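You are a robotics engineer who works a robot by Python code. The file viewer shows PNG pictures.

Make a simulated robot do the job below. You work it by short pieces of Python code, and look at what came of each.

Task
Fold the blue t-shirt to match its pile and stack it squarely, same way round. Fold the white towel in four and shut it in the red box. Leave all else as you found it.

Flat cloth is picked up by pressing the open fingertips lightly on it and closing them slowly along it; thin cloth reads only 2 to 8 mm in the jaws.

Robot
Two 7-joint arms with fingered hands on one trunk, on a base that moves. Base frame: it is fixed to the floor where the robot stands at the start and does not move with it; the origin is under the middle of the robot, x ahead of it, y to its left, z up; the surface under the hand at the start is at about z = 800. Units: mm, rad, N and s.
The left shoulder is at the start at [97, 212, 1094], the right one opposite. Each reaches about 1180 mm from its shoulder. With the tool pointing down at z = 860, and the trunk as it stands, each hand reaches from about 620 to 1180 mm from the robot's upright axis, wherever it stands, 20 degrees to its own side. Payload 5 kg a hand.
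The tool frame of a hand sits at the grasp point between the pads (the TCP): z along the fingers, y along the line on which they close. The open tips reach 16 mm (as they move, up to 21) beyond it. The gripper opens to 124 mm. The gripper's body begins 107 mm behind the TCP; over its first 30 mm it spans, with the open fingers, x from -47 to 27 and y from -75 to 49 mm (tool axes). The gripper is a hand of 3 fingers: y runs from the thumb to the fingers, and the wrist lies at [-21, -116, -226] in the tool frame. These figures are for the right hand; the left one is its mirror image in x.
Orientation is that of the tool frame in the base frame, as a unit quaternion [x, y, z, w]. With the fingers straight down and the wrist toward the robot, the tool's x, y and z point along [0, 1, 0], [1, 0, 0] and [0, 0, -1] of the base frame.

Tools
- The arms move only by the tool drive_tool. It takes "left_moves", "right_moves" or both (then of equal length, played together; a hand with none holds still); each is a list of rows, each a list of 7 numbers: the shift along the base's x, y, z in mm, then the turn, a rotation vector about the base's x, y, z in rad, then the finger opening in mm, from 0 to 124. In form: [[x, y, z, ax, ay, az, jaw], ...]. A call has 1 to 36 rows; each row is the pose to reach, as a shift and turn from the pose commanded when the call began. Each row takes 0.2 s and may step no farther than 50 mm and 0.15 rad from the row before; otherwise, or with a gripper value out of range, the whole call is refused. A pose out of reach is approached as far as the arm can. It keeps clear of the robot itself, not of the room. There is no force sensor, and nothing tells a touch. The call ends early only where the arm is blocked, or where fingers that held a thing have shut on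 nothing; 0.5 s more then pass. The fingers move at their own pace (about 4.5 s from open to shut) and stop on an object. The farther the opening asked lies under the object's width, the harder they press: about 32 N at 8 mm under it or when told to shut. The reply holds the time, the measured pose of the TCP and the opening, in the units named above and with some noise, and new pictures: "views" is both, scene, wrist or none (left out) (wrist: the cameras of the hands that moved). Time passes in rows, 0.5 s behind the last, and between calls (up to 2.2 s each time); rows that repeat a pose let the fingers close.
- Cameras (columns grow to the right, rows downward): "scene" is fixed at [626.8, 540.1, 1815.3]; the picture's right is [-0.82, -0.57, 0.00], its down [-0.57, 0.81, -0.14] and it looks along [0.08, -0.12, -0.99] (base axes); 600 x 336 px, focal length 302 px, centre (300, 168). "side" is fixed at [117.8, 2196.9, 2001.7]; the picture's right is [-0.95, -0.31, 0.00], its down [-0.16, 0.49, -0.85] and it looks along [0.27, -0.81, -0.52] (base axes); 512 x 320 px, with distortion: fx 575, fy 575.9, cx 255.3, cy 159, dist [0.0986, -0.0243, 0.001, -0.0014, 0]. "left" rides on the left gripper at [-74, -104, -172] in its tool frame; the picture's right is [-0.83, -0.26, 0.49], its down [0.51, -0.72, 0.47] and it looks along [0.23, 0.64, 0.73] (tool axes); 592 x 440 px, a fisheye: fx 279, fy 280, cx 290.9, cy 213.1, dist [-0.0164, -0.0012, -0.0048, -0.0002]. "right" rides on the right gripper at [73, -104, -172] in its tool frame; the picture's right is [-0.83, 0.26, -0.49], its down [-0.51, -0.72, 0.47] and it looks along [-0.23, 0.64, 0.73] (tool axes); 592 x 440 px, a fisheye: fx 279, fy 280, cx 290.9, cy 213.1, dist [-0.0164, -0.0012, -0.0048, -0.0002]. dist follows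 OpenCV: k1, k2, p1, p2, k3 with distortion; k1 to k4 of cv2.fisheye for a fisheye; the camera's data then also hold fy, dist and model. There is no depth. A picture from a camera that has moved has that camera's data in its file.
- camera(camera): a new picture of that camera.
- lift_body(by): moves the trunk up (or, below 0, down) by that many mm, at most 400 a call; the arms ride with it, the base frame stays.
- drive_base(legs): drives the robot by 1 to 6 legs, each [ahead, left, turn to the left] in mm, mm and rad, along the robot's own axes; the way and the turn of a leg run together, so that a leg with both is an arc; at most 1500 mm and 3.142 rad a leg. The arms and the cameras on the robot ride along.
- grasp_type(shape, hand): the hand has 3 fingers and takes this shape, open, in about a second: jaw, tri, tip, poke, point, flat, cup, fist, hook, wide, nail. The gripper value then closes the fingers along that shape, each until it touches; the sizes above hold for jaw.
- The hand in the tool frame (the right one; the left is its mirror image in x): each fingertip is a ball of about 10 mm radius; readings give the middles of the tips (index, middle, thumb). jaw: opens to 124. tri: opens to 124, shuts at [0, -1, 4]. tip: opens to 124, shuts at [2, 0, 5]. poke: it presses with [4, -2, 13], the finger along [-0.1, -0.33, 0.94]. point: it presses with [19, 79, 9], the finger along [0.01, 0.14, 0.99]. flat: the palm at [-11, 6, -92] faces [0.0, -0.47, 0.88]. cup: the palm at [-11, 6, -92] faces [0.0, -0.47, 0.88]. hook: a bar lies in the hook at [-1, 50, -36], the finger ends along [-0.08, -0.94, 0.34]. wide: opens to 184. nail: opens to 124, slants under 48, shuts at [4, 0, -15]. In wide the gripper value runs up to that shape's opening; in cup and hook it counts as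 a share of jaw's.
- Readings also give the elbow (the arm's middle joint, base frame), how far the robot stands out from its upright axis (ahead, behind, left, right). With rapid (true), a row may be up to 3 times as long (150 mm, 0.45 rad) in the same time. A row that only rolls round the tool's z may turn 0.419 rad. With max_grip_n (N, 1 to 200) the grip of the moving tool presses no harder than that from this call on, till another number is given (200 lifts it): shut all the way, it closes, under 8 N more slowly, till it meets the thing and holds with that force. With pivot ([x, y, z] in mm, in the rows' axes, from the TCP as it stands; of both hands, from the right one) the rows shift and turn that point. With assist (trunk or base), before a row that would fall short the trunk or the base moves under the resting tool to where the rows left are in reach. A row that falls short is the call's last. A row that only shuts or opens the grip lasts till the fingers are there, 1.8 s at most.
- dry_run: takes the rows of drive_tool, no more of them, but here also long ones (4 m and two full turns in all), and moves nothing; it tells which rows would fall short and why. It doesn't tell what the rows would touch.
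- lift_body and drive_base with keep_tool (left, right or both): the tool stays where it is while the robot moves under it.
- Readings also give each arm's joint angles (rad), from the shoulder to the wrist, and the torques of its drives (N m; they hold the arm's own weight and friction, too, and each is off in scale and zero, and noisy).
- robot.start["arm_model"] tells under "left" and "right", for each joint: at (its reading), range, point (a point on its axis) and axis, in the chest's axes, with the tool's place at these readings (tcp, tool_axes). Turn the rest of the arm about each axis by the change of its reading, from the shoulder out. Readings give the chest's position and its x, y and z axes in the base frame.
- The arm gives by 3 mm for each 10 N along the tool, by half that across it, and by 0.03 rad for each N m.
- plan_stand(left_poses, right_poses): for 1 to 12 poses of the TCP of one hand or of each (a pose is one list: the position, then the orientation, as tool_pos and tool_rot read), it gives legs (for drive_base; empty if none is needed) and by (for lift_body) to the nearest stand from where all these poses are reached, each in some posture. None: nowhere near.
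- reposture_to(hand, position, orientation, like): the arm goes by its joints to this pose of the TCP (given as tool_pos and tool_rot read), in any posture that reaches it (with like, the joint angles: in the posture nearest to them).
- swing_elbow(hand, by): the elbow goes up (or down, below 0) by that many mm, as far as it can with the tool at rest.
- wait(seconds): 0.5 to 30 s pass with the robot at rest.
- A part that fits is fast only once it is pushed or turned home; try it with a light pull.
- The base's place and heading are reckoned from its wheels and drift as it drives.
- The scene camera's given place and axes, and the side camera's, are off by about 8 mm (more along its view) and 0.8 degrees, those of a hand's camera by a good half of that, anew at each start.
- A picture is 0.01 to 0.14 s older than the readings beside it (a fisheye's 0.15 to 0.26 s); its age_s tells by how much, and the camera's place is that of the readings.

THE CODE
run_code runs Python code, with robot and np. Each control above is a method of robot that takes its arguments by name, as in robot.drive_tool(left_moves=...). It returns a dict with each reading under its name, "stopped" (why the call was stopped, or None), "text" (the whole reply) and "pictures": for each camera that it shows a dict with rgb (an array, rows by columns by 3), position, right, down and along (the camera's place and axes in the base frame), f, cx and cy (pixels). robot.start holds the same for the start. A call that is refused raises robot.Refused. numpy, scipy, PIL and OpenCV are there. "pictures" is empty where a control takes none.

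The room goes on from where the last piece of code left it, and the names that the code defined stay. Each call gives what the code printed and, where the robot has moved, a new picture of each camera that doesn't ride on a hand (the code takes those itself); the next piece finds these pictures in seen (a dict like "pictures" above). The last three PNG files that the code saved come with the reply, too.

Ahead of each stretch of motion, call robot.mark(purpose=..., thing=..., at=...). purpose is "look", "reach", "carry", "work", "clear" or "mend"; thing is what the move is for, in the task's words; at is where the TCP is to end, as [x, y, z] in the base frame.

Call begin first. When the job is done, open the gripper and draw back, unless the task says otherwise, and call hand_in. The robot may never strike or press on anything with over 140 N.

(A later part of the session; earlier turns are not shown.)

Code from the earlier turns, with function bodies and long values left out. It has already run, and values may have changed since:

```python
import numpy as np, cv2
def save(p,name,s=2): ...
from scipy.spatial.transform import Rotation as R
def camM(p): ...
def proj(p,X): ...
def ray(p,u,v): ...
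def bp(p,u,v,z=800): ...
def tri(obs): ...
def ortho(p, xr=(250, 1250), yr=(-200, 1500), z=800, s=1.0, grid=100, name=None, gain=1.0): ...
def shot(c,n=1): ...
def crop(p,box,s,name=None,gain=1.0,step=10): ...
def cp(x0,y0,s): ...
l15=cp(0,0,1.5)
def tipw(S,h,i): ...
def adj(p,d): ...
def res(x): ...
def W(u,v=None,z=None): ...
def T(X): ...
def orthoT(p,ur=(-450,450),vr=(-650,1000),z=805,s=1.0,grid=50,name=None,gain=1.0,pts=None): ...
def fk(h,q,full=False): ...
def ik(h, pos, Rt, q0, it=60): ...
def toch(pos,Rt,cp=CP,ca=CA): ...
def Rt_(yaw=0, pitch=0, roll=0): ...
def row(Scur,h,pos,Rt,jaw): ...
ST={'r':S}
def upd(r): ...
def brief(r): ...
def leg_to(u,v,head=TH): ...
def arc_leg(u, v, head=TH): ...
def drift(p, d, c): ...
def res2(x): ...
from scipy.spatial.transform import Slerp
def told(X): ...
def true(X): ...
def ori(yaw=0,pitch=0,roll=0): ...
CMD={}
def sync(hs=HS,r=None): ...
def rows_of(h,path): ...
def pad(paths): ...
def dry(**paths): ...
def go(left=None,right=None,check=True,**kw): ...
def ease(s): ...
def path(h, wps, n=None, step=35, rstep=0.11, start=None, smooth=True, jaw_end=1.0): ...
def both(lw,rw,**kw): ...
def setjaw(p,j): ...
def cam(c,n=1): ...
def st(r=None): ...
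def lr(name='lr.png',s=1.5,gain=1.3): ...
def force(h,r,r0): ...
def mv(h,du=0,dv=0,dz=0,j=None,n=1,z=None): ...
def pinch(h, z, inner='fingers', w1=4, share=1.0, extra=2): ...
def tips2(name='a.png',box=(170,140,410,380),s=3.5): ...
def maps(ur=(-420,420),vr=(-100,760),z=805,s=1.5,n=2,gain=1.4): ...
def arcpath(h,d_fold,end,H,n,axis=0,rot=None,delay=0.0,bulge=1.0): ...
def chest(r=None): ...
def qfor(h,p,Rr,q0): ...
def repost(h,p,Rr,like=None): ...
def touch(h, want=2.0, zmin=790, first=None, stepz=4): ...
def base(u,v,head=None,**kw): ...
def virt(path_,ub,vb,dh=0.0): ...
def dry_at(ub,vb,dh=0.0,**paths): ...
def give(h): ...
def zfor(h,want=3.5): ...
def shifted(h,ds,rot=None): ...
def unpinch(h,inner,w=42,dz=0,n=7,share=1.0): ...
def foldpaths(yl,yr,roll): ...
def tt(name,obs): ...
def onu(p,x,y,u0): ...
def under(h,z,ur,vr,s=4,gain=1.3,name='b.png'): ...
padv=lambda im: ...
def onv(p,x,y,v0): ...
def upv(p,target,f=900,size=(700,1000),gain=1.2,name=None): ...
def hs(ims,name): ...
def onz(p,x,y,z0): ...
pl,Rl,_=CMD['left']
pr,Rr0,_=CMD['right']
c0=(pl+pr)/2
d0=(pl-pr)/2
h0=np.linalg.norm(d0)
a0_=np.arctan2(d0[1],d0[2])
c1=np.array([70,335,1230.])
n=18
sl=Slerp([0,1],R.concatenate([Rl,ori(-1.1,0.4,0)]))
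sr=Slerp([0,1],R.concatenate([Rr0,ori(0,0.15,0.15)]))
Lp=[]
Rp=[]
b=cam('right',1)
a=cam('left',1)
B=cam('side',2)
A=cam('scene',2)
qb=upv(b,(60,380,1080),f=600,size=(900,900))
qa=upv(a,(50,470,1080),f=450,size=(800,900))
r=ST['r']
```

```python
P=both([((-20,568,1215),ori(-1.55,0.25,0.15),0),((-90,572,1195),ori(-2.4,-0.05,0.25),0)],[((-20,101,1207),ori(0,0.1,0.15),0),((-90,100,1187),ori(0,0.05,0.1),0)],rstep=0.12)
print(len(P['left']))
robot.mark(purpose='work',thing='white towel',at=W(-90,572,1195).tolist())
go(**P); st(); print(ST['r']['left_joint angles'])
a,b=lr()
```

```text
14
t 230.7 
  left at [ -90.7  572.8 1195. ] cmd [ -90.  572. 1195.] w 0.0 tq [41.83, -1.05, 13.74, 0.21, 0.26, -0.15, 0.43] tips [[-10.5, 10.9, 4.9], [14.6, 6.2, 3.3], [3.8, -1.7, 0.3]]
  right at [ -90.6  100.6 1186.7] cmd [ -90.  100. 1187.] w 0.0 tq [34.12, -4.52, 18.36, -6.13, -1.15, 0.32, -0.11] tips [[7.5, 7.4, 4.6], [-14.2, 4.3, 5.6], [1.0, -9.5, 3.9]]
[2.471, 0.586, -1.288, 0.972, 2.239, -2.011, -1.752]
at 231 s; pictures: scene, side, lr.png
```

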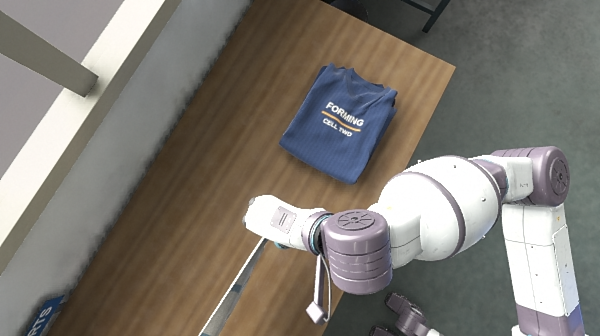

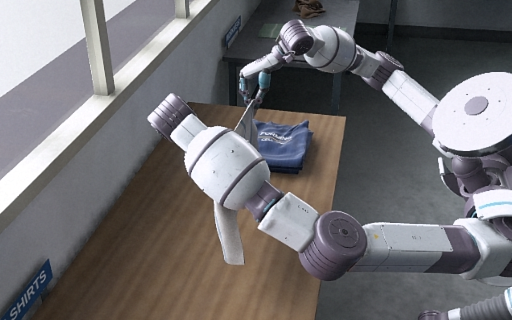

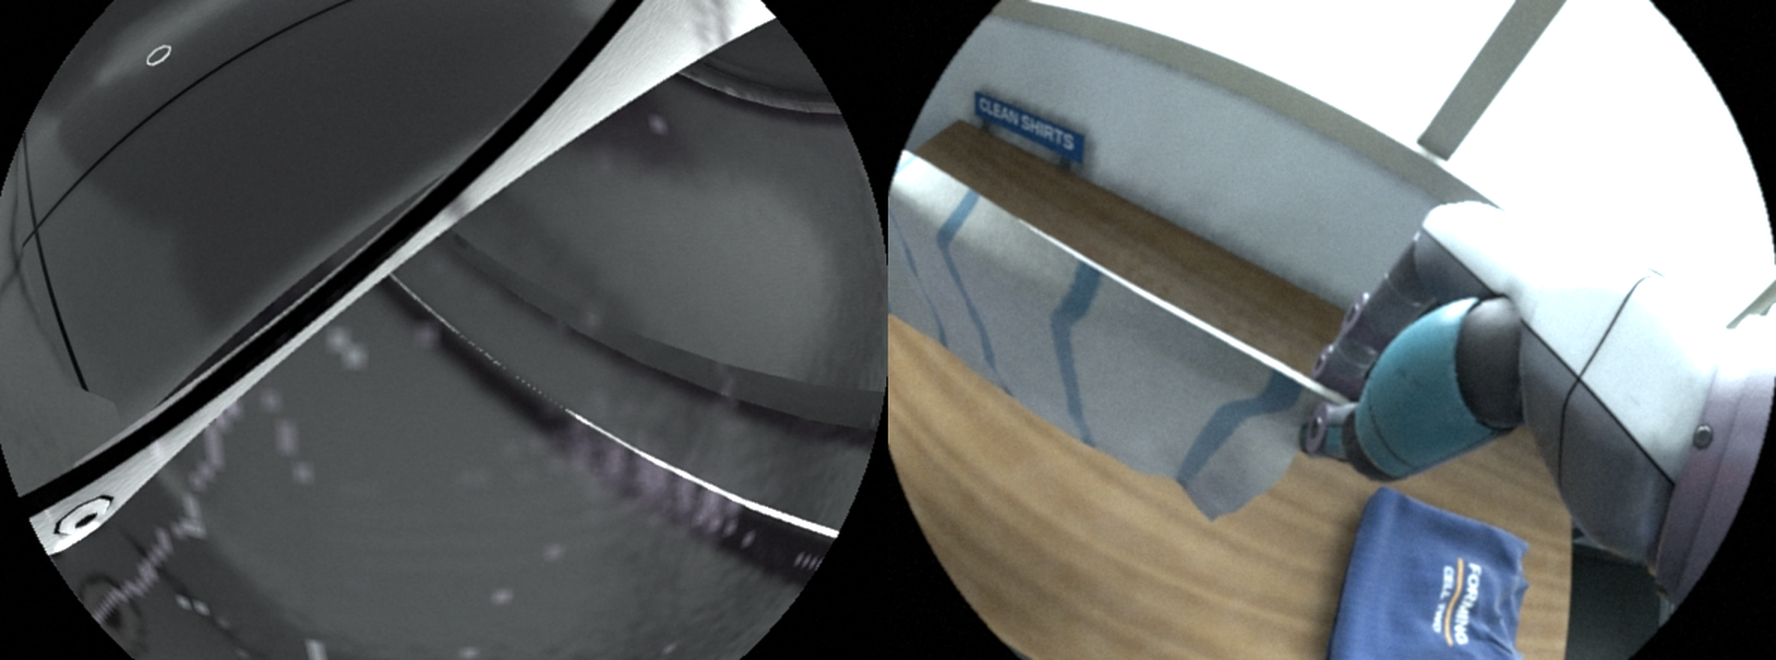

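```python
b=cam('right',1); B=cam('side',2); A=cam('scene',2)
qb=upv(b,(-90,350,1000),f=600,size=(900,900))
hs([qb['rgb'],crop(B,(195,170,265,280),8,None,gain=1.3)],'a.png')
crop(A,(180,220,300,336),7,'b.png',gain=1.3)
for xy in [(226,262),(243,264),(214,205),(222,240)]:
    print(xy,[onv(B,*xy,v0).tolist() for v0 in (540,580,620)])
print([onu(b,*l15(1213-888,520),u0).tolist() for u0 in (-110,-90,-70)] if False else [onu(b,(1213-888)/1.5,520/1.5,u0).tolist() for u0 in (-110,-90,-70)])
```

```text
(226, 262) [[-106.0, 540.0, 904.0], [-116.0, 580.0, 940.0], [-127.0, 620.0, 976.0]]
(243, 264) [[-155.0, 540.0, 905.0], [-164.0, 580.0, 942.0], [-173.0, 620.0, 978.0]]
(214, 205) [[-76.0, 540.0, 1097.0], [-88.0, 580.0, 1127.0], [-100.0, 620.0, 1157.0]]
(222, 240) [[-96.0, 540.0, 981.0], [-107.0, 580.0, 1015.0], [-118.0, 620.0, 1049.0]]
[[-110.0, 108.0, 945.0], [-90.0, 97.0, 852.0], [-70.0, 86.0, 758.0]]
at 232 s; pictures: a.png, b.png
```

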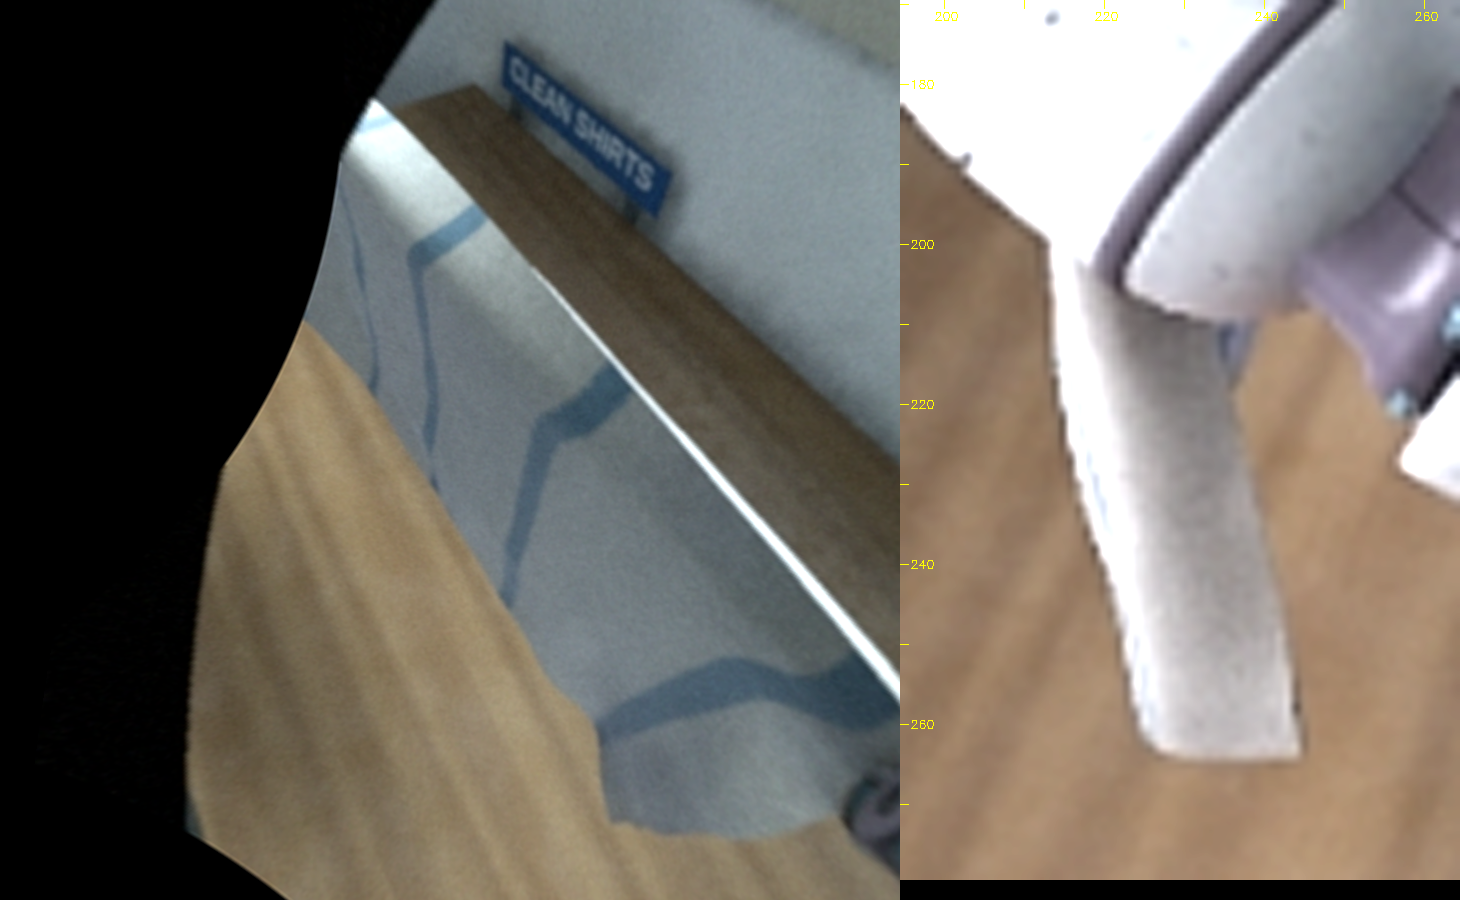

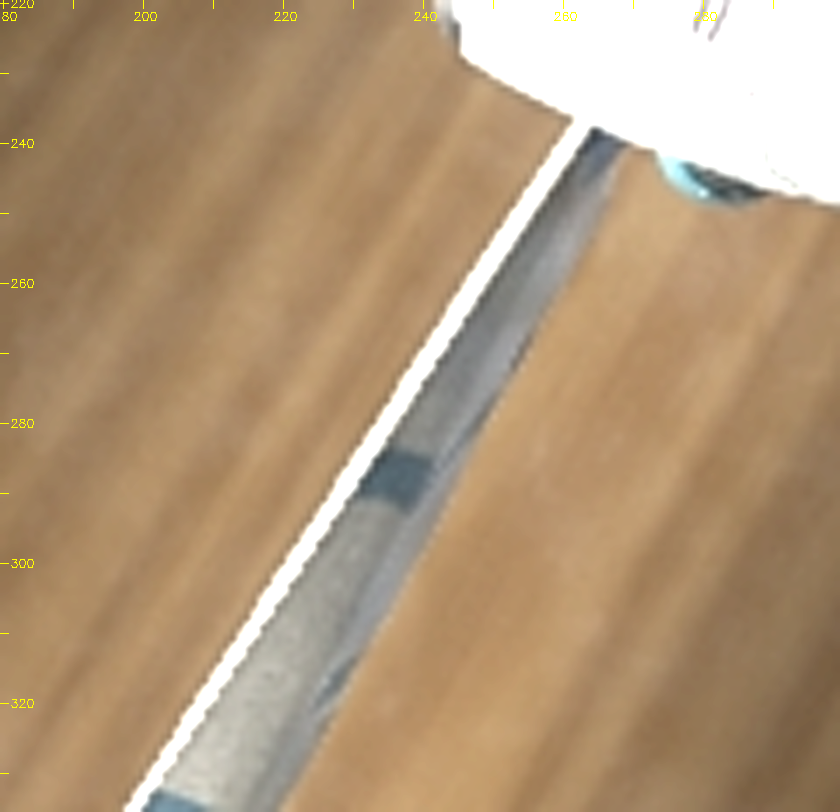

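```python
LW=[((-200,572,1140),ori(-2.4,0,0.25),0),((-262,572,1085),ori(-2.35,0,0.2),0),((-215,572,1040),ori(-2.3,0,0.2),0),((-110,573,965),ori(-2.05,0.05,0.2),0),((-10,574,880),ori(-1.7,0.15,0.15),0),((55,575,838),ori(-1.5,0.2,0.1),0)]
RW=[((-200,100,1132),ori(0,0.0,0.1),0),((-262,100,1077),ori(0,-0.05,0.1),0),((-215,100,1032),ori(0,-0.05,0.1),0),((-110,100,957),ori(0,-0.1,0.05),0),((-10,100,872),ori(0,-0.15,0.05),0),((55,100,826),ori(0,-0.15,0.0),0)]
def joint2(LW,RW,step=25,rstep=0.11,n=None):
    # both hands on one clock
    pl=[CMD['left']]+[(np.array(p,float),r_,j) for p,r_,j in LW]; pr=[CMD['right']]+[(np.array(p,float),r_,j) for p,r_,j in RW]
    def segs(pts):
        Pp=np.array([p[0] for p in pts],float); Rs=R.concatenate([p[1] for p in pts])
        return Pp,Rs,np.array([p[2] for p in pts],float),np.maximum(np.linalg.norm(np.diff(Pp,axis=0),axis=1)/step,(Rs[1:]*Rs[:-1].inv()).magnitude()/rstep)+1e-6
    S=[segs(pl),segs(pr)]; t=np.r_[0,np.cumsum(np.maximum(S[0][3],S[1][3]))]; L=t[-1]
    n=n or max(2,int(np.ceil(L*1.25))); s=np.arange(1,n+1)/n; s=np.clip((0.55*s+0.45*ease(s))*L,0,L); out={}
    for h,(Pp,Rs,Js,_) in zip(('left','right'),S):
        sl=Slerp(t,Rs); o=[]
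        for x in s:
            w=min(1.2,x,L-x); xs=np.clip(x+np.linspace(-w,w,9),0,L)
            o.append((np.array([np.interp(xs,t,Pp[:,i]).mean() for i in range(3)]),sl(xs).mean(),float(np.interp(x,t,Js))))
        out[h]=o
    return out
P=joint2(LW,RW,step=26); print(len(P['left']),dry(**P))
```

```text
30 True
at 232 s; pictures: scene, side
```

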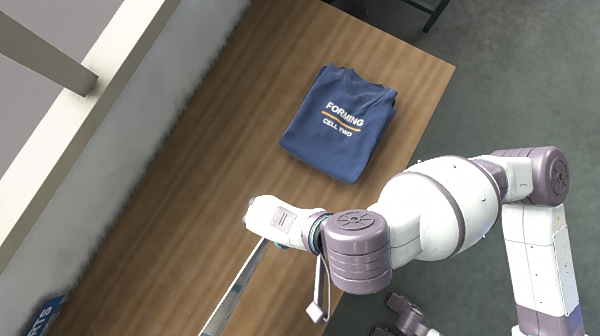

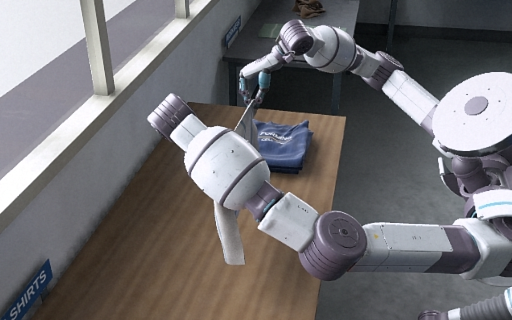

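```python
tt('s2 bottom',[(qb,508,608),(A,243,284)])
tt('s3 bottom',[(qb,434,490),(A,225,321)])
for xy,v0 in [((598,745),130),((508,608),240),((434,490),350),((372,392),460),((610,822),80)]:
    print(xy,[onv(qb,*xy,v).tolist() for v in (v0-10,v0,v0+10)])
```

```text
s2 bottom [-95. 267. 968.] [26.5 26.5]
s3 bottom [-80. 431. 830.] [21.3 21.3]
(598, 745) [[152.0, 120.0, -95.0], [55.0, 130.0, 306.0], [-41.0, 140.0, 708.0]]
(508, 608) [[-119.0, 230.0, 1021.0], [-108.0, 240.0, 975.0], [-98.0, 250.0, 929.0]]
(434, 490) [[-109.0, 340.0, 974.0], [-104.0, 350.0, 953.0], [-99.0, 360.0, 932.0]]
(372, 392) [[-108.0, 450.0, 964.0], [-105.0, 460.0, 950.0], [-102.0, 470.0, 937.0]]
(610, 822) [[-48.0, 70.0, 595.0], [-66.0, 80.0, 684.0], [-83.0, 90.0, 773.0]]
at 232 s; pictures: none, as the robot has not moved
```

```python
LW=[((-200,572,1160),ori(-2.4,0,0.25),0),((-268,572,1112),ori(-2.35,0,0.2),0),((-228,572,1050),ori(-2.3,0,0.2),0),((-115,573,965),ori(-2.05,0.05,0.2),0),((-10,574,880),ori(-1.7,0.15,0.15),0),((55,575,838),ori(-1.5,0.2,0.1),0)]
RW=[((-200,100,1152),ori(0,0.0,0.1),0),((-268,100,1104),ori(0,-0.05,0.1),0),((-228,100,1042),ori(0,-0.05,0.1),0),((-115,100,957),ori(0,-0.1,0.05),0),((-10,100,872),ori(0,-0.15,0.05),0),((55,100,826),ori(0,-0.15,0.0),0)]
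P=joint2(LW,RW,step=26)
robot.mark(purpose='work',thing='white towel',at=W(55,575,838).tolist())
go(**P); st()
a,b=lr()
A,B=maps((-350,200),(-20,700),z=805,s=1.6)
```

```text
t 239.1 
  left at [ 54.5 575.5 838.2] cmd [ 55. 575. 838.] w 0.0 tq [46.03, 3.76, 14.9, 1.5, 1.04, 0.36, 0.24] tips [[-10.4, 10.3, 5.0], [15.3, 7.5, 2.9], [5.2, -1.6, 0.8]]
  right at [ 54.4 100.8 826.3] cmd [ 55. 100. 826.] w 0.0 tq [45.05, 2.0, 18.86, -1.01, -0.63, 0.64, 0.02] tips [[7.5, 7.4, 4.6], [-14.0, 4.6, 7.2], [1.0, -9.5, 3.9]]
at 239 s; pictures: scene, side, lr.png, m1.png, m2.png
```

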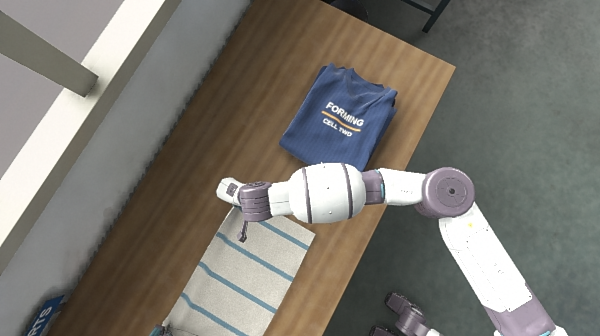

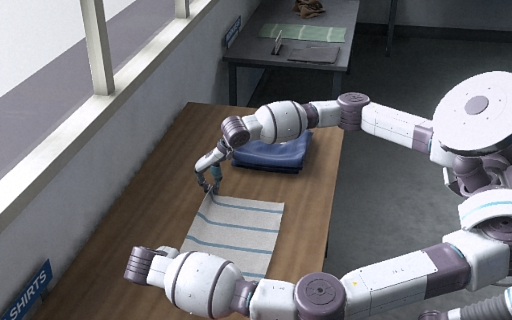

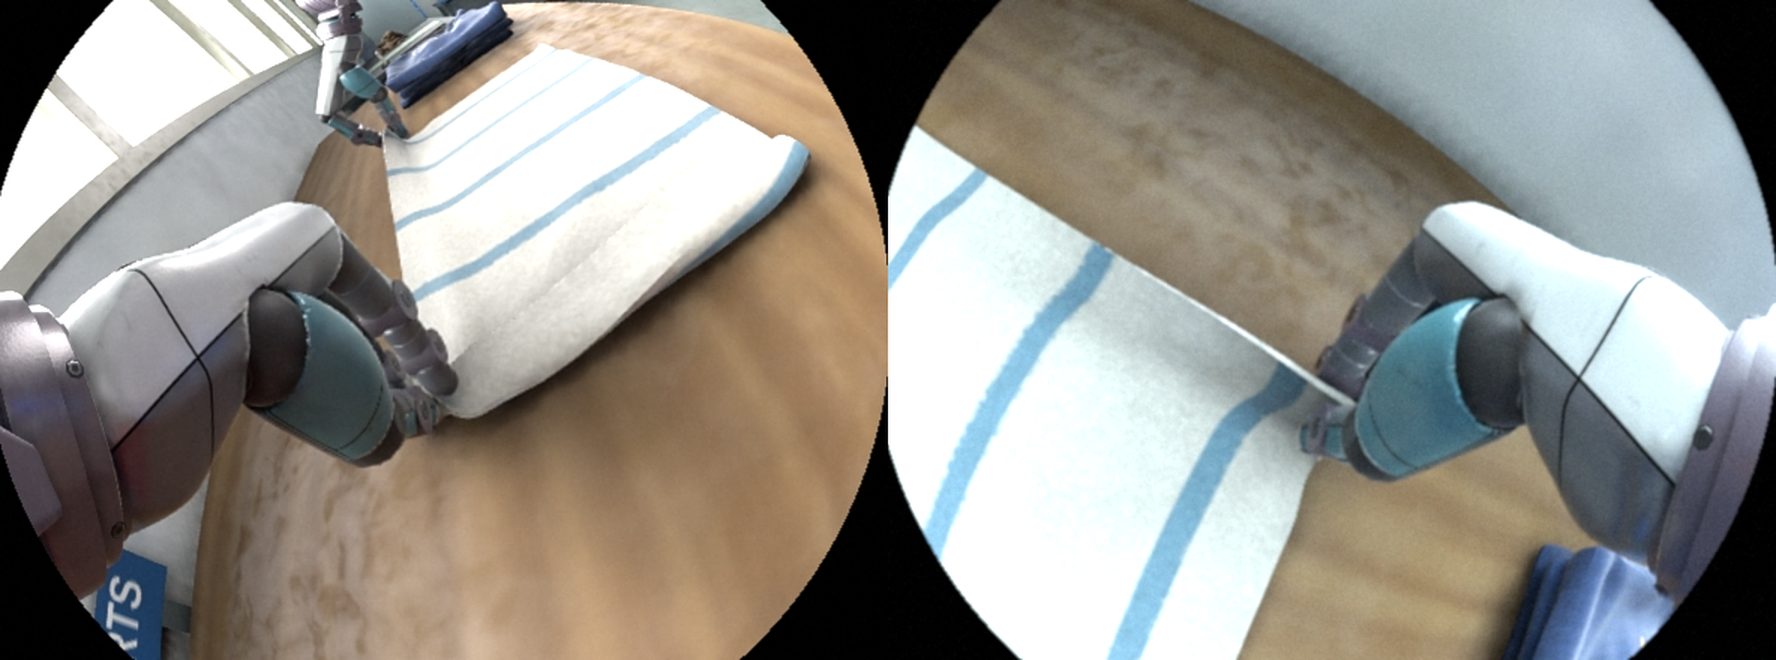

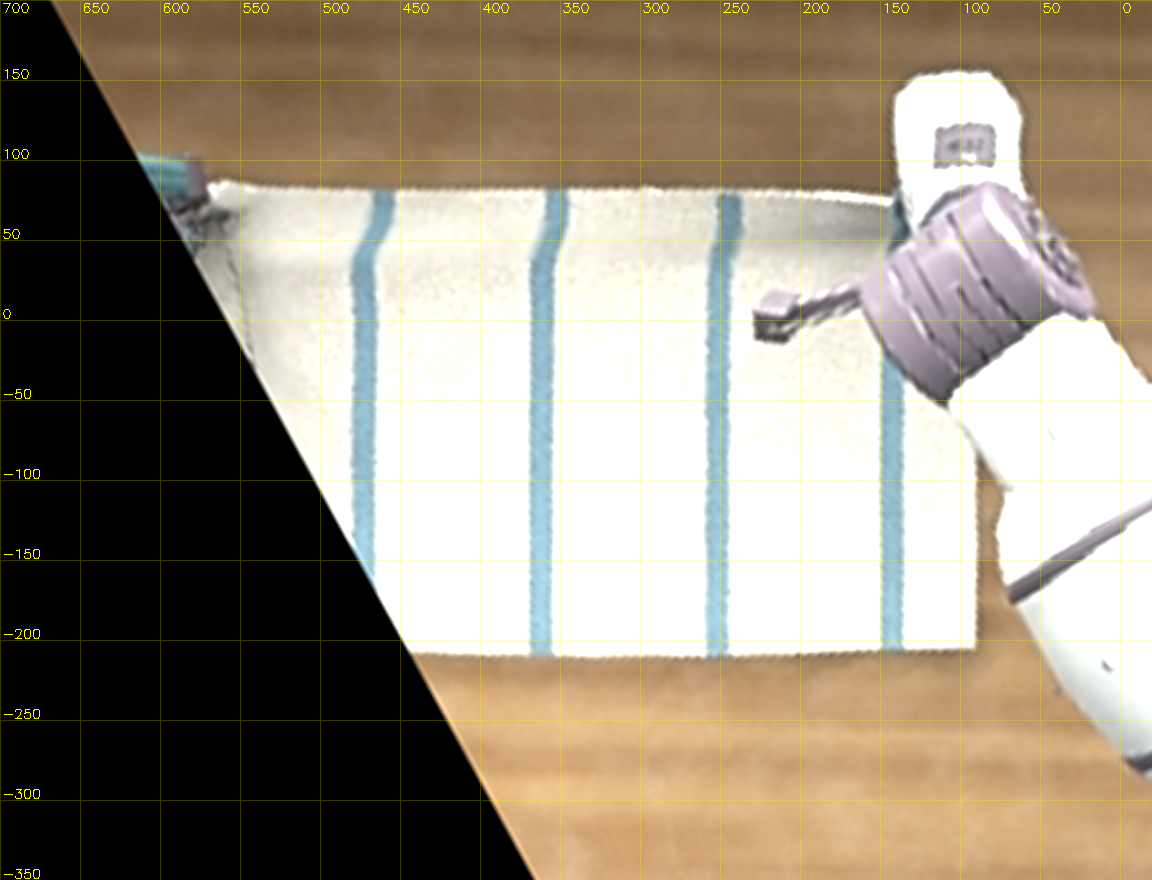

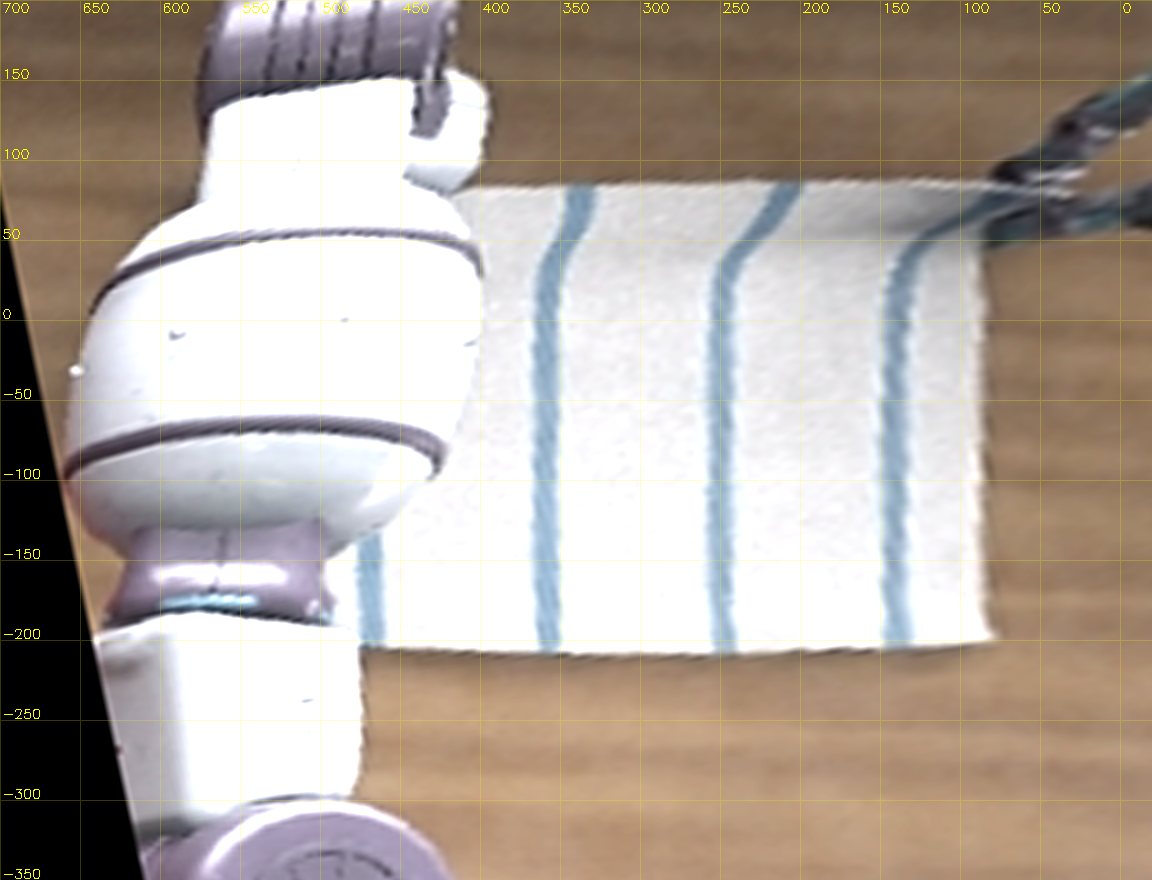

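```python
a=cam('left',2)
crop(a,(240,60,560,320),4,'a.png',gain=0.95)
orthoT(a,(-260,130),(420,700),z=815,s=3,grid=20,name='b.png',gain=0.95,pts=[T(true(tipw(ST['r'],'left',i))) for i in range(3)]);
print([T(true(tipw(ST['r'],'left',i))).round(1).tolist() for i in range(3)])
```

```text
[[45.2, 563.8, 834.3], [70.4, 568.7, 838.3], [59.7, 577.3, 837.6]]
at 239 s; pictures: a.png, b.png
```

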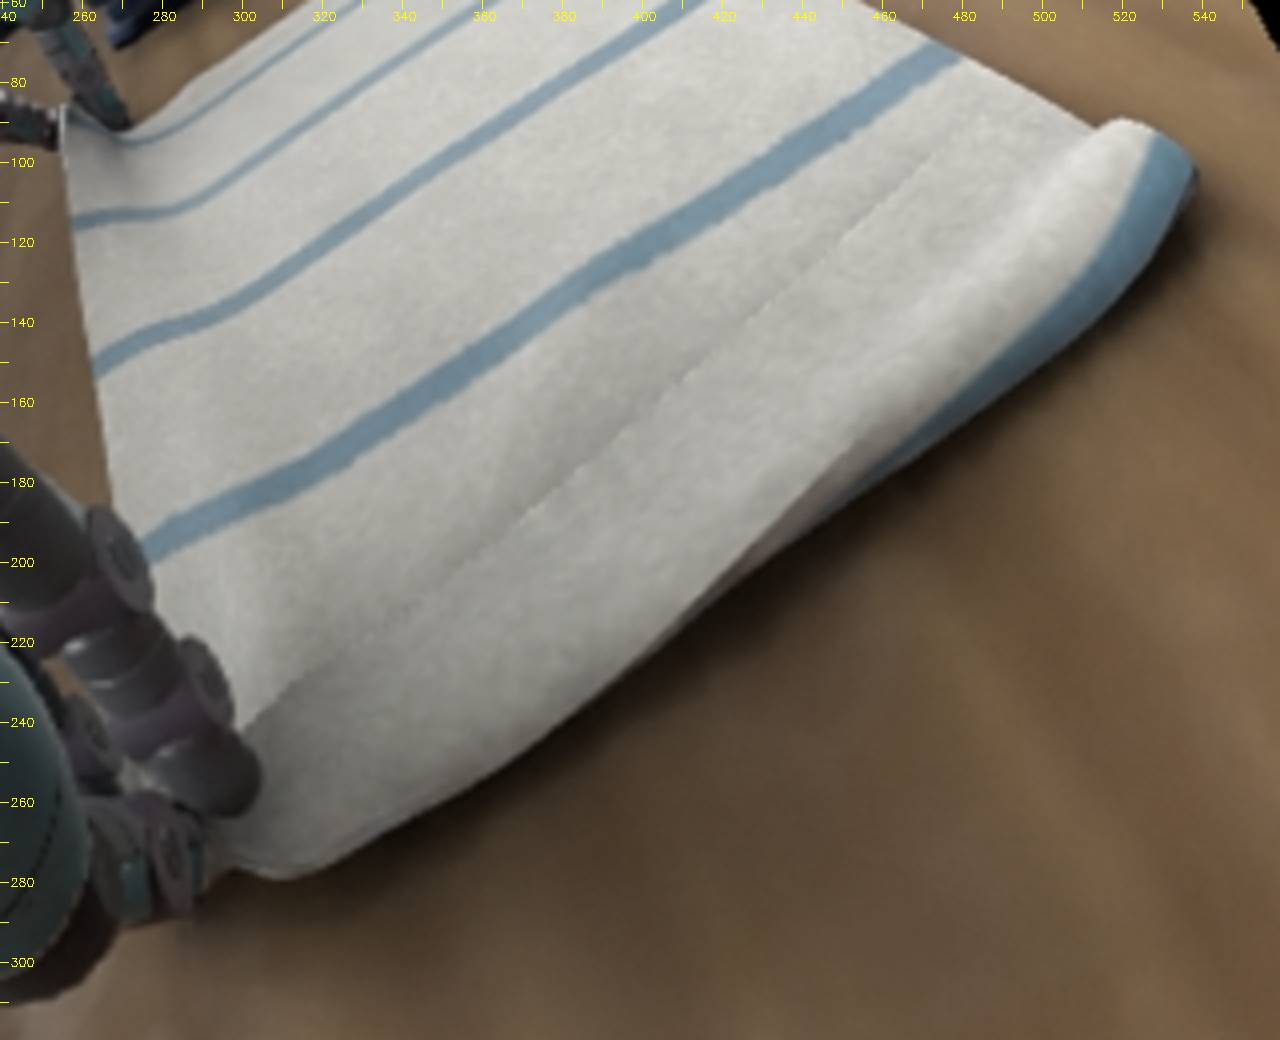

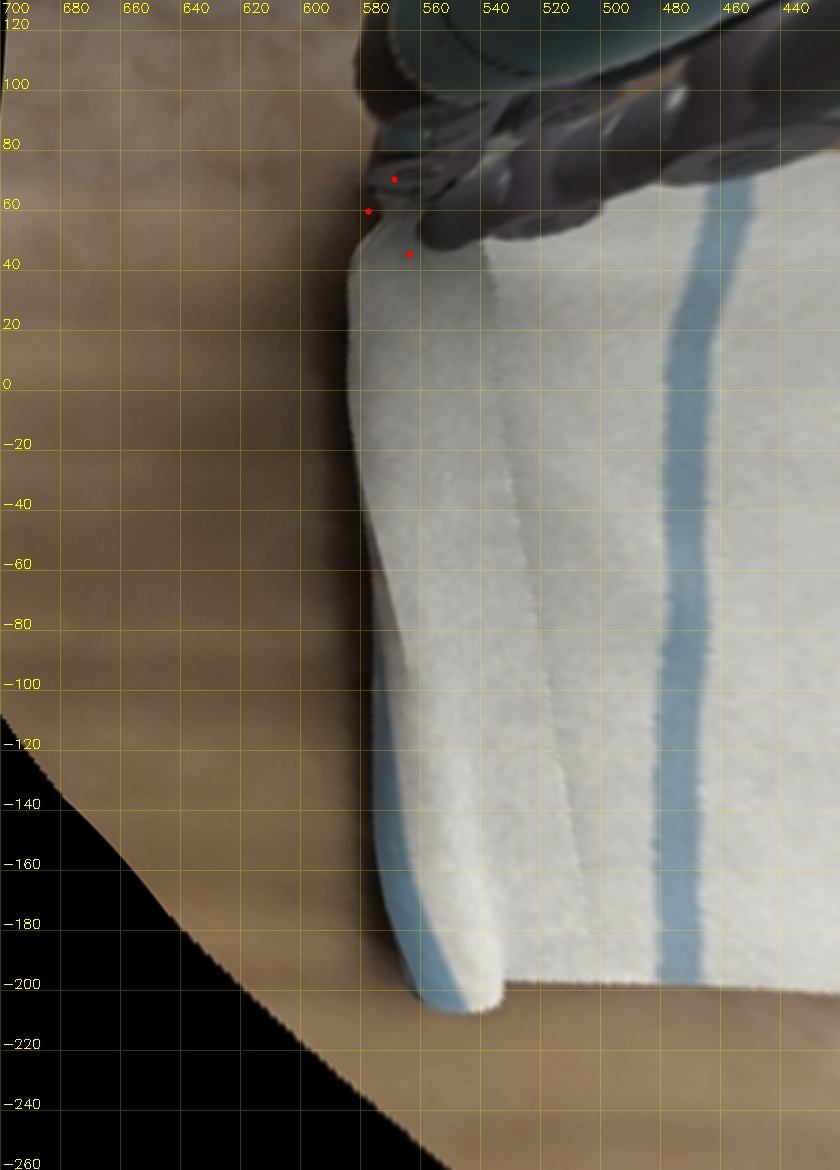

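```python
robot.mark(purpose='work',thing='white towel',at=W(50,665,850).tolist())
L=unpinch('left','fingers',w=30,dz=-2,n=5)
p=L[-1][0]; Rk=ori(-1.5,0.15,0.03)
L+=path('left',[(p+[-5,30,-3],Rk,32),(p+[-8,62,-3],Rk,32),(p+[-8,78,18],Rk,32)],start=L[-1],step=14)
go(left=L); st()
a=cam('left',2)
crop(a,(140,20,560,340),3,'a.png',gain=0.95)
orthoT(a,(-260,130),(420,720),z=806,s=3,grid=20,name='b.png',gain=0.95,pts=[T(true(tipw(ST['r'],'left',i))) for i in range(3)]);
```

```text
t 242.3 
  left at [ 45.9 666.8 853.8] cmd [ 46.3 666.  854. ] w 32.7 tq [48.19, 0.94, 12.12, 1.65, 1.06, -0.18, 0.18] tips [[-8.9, 26.1, 5.0], [15.6, 26.6, 4.7], [0.0, -25.9, 2.8]]
  right at [ 54.9 100.1 826.4] cmd [ 55. 100. 826.] w 0.0 tq [44.61, 0.92, 19.45, -0.91, -0.45, 0.7, 0.0] tips [[7.5, 7.4, 4.6], [-14.0, 4.6, 7.2], [1.0, -9.5, 3.9]]
at 242 s; pictures: scene, side, a.png, b.png
```

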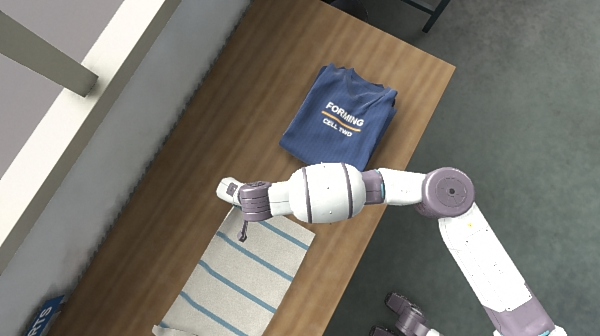

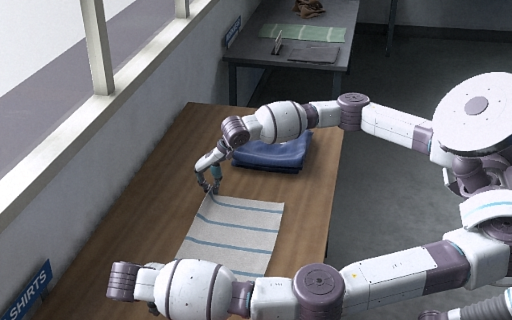

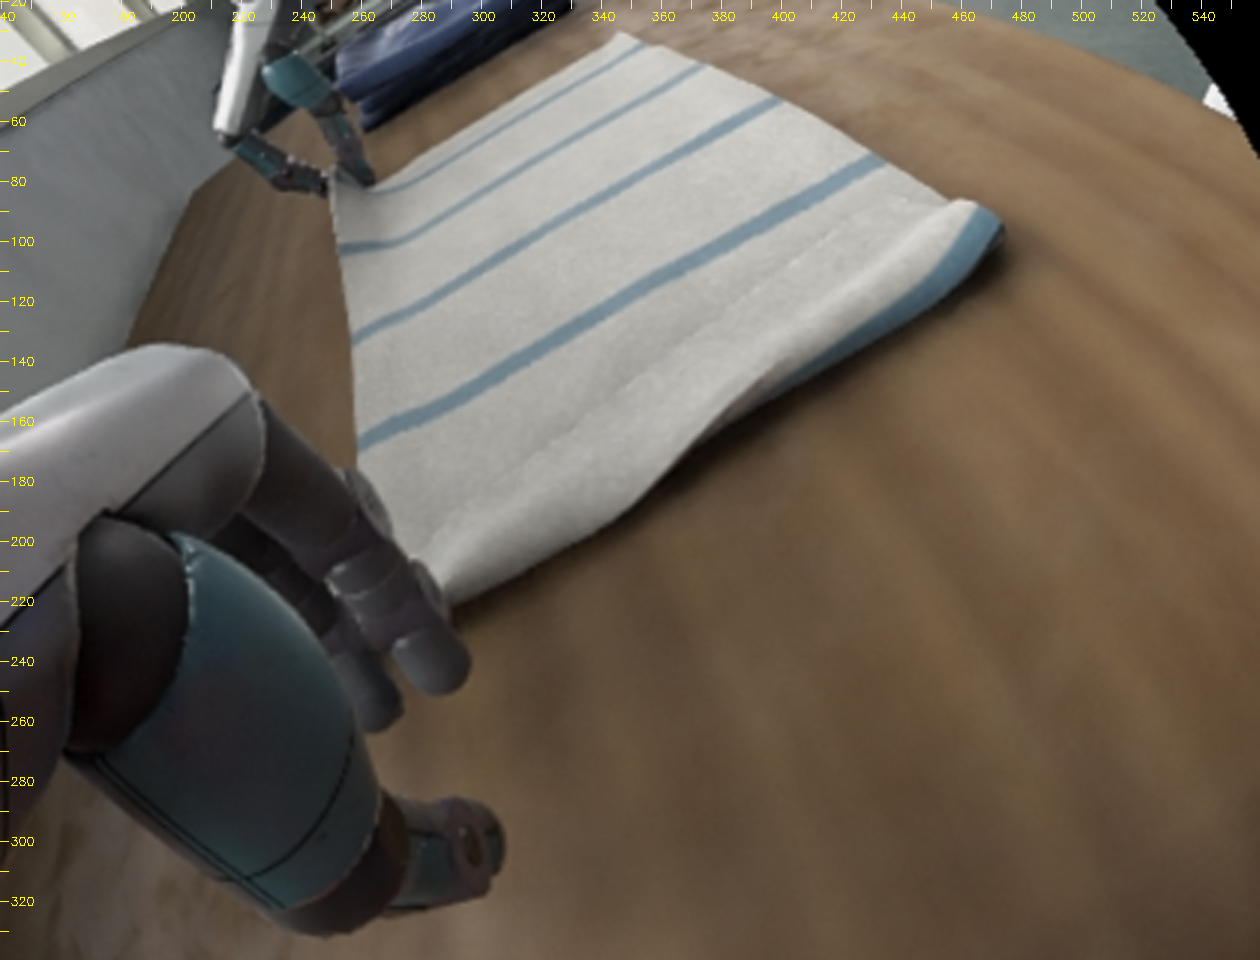

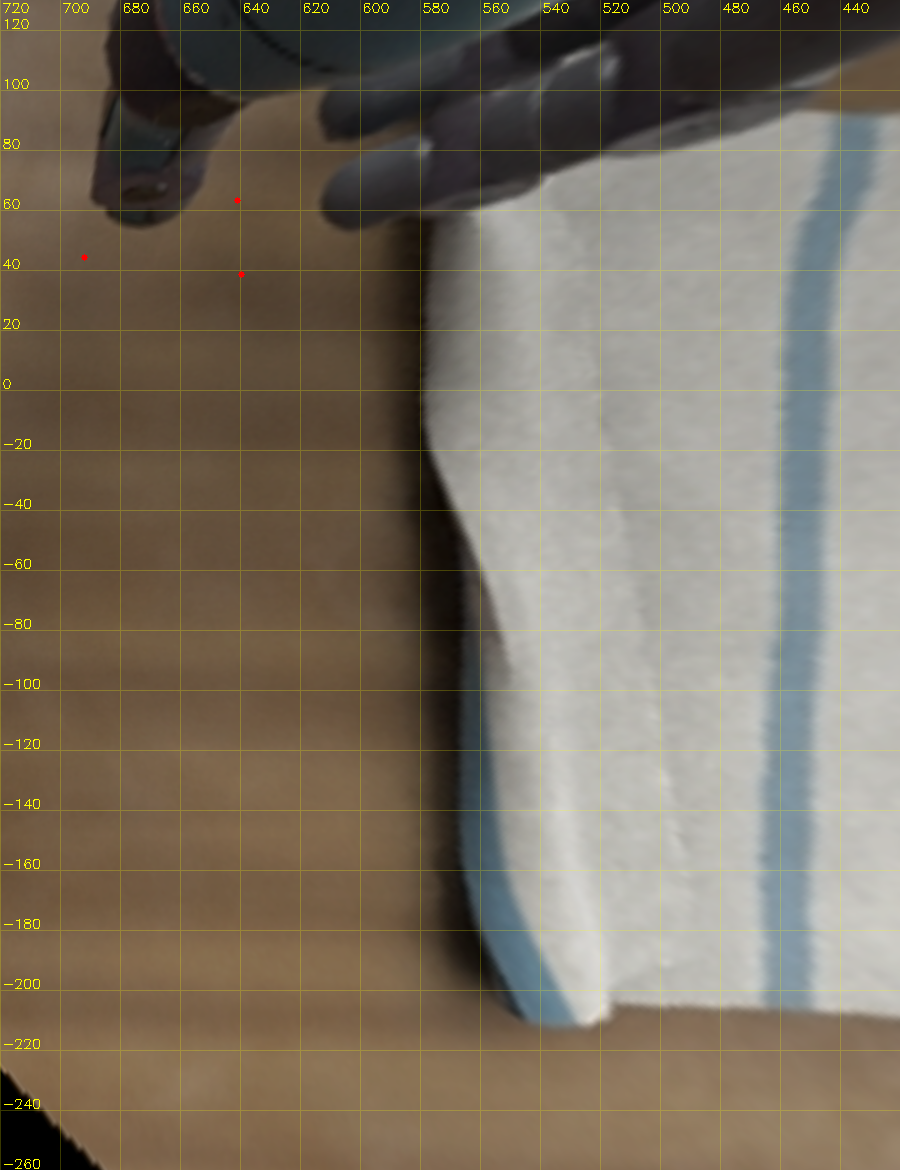

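```python
robot.mark(purpose='mend',thing='white towel',at=W(40,577,824).tolist())
Rk=ori(-1.5,-0.12,0)
go(left=path('left',[((42,620,868),ori(-1.5,0,0),32),((40,577,852),Rk,32)],step=20)); st()
a,_=under('left',812,(-100,130),(460,680),gain=0.95)
crop(a,(200,120,480,360),4,'a.png',gain=0.95);
```

```text
t 243.8 
  left at [ 39.7 577.5 852. ] cmd [ 40. 577. 852.] w 32.7 tq [47.33, 1.17, 15.72, -1.5, 0.89, 0.21, 0.24] tips [[-8.9, 26.1, 5.0], [15.6, 26.6, 4.7], [0.0, -25.9, 2.8]]
  right at [ 54.8  99.8 826.3] cmd [ 55. 100. 826.] w 0.0 tq [45.01, 1.0, 19.76, -0.68, -0.48, 0.75, 0.01] tips [[7.5, 7.4, 4.6], [-14.0, 4.6, 7.2], [1.0, -9.5, 3.9]]
left [[32.5, 551.7, 843.9], [57.0, 552.9, 844.0], [37.8, 603.5, 852.4]]
at 244 s; pictures: scene, side, b.png, a.png
```

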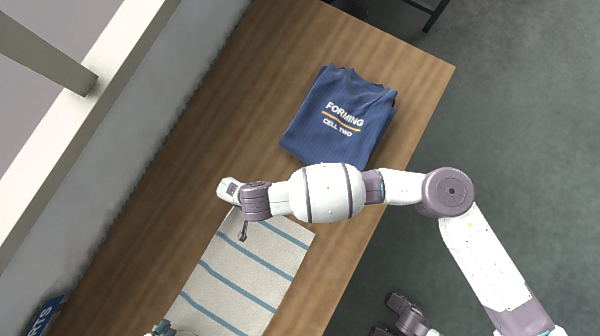

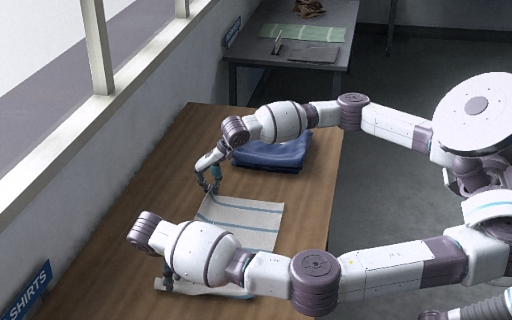

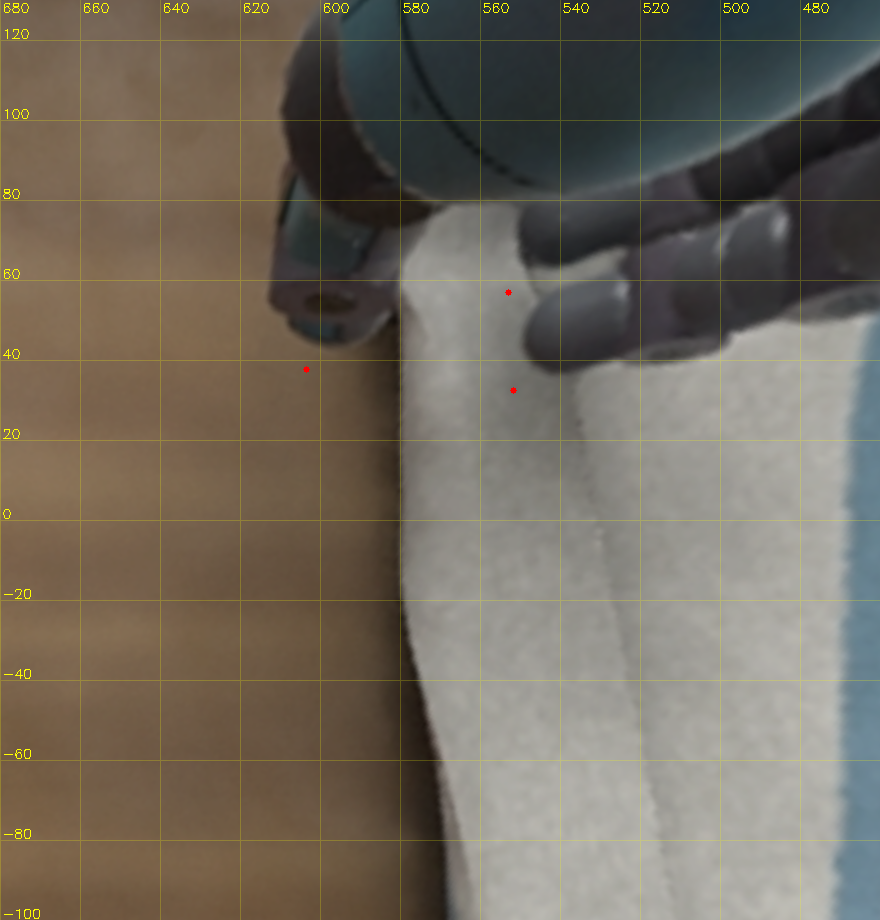

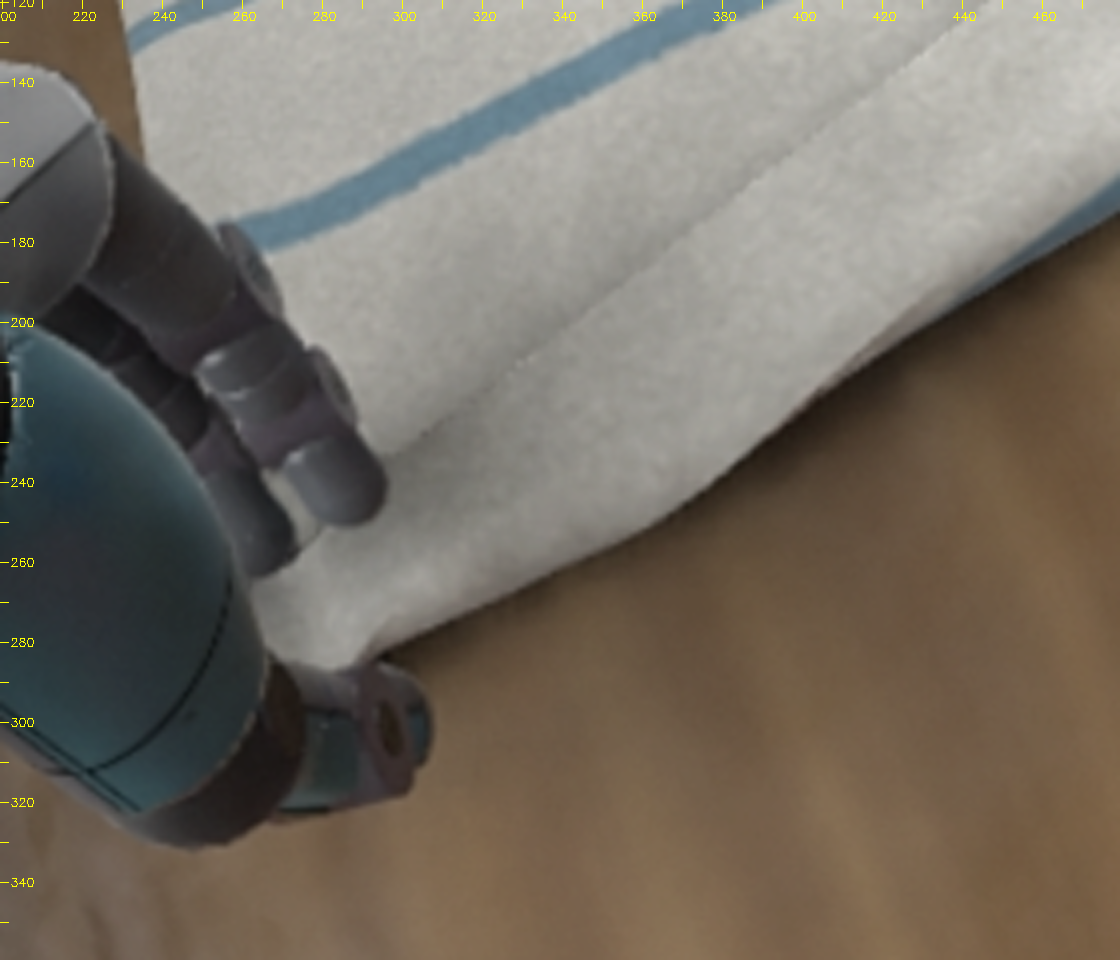

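```python
go(left=path('left',[((35,577,828),Rk,32)],n=3),check=False); print(give('left'))
touch('left',want=2.2,zmin=820,stepz=3); st()
a=cam('left',1); crop(a,(200,120,480,360),4,'a.png',gain=0.95);
```

```text
4.0
left give 4.0 tips [[29.9, 552.4, 824.3], [53.7, 554.2, 824.4], [33.8, 603.2, 832.1]]
t 244.7 
  left at [ 35.7 577.2 832. ] cmd [ 35. 577. 828.] w 32.7 tq [41.8, 2.25, 11.44, -0.21, 0.39, -0.32, 0.17] tips [[-7.5, 25.1, 4.9], [16.3, 24.9, 4.8], [0.0, -25.9, 2.8]]
  right at [ 54.4  99.8 827.1] cmd [ 55. 100. 826.] w 0.0 tq [44.09, 0.53, 19.29, -1.15, -0.54, 0.74, 0.04] tips [[7.5, 7.4, 4.6], [-14.0, 4.6, 7.2], [1.0, -9.5, 3.9]]
at 245 s; pictures: scene, side, a.png
```

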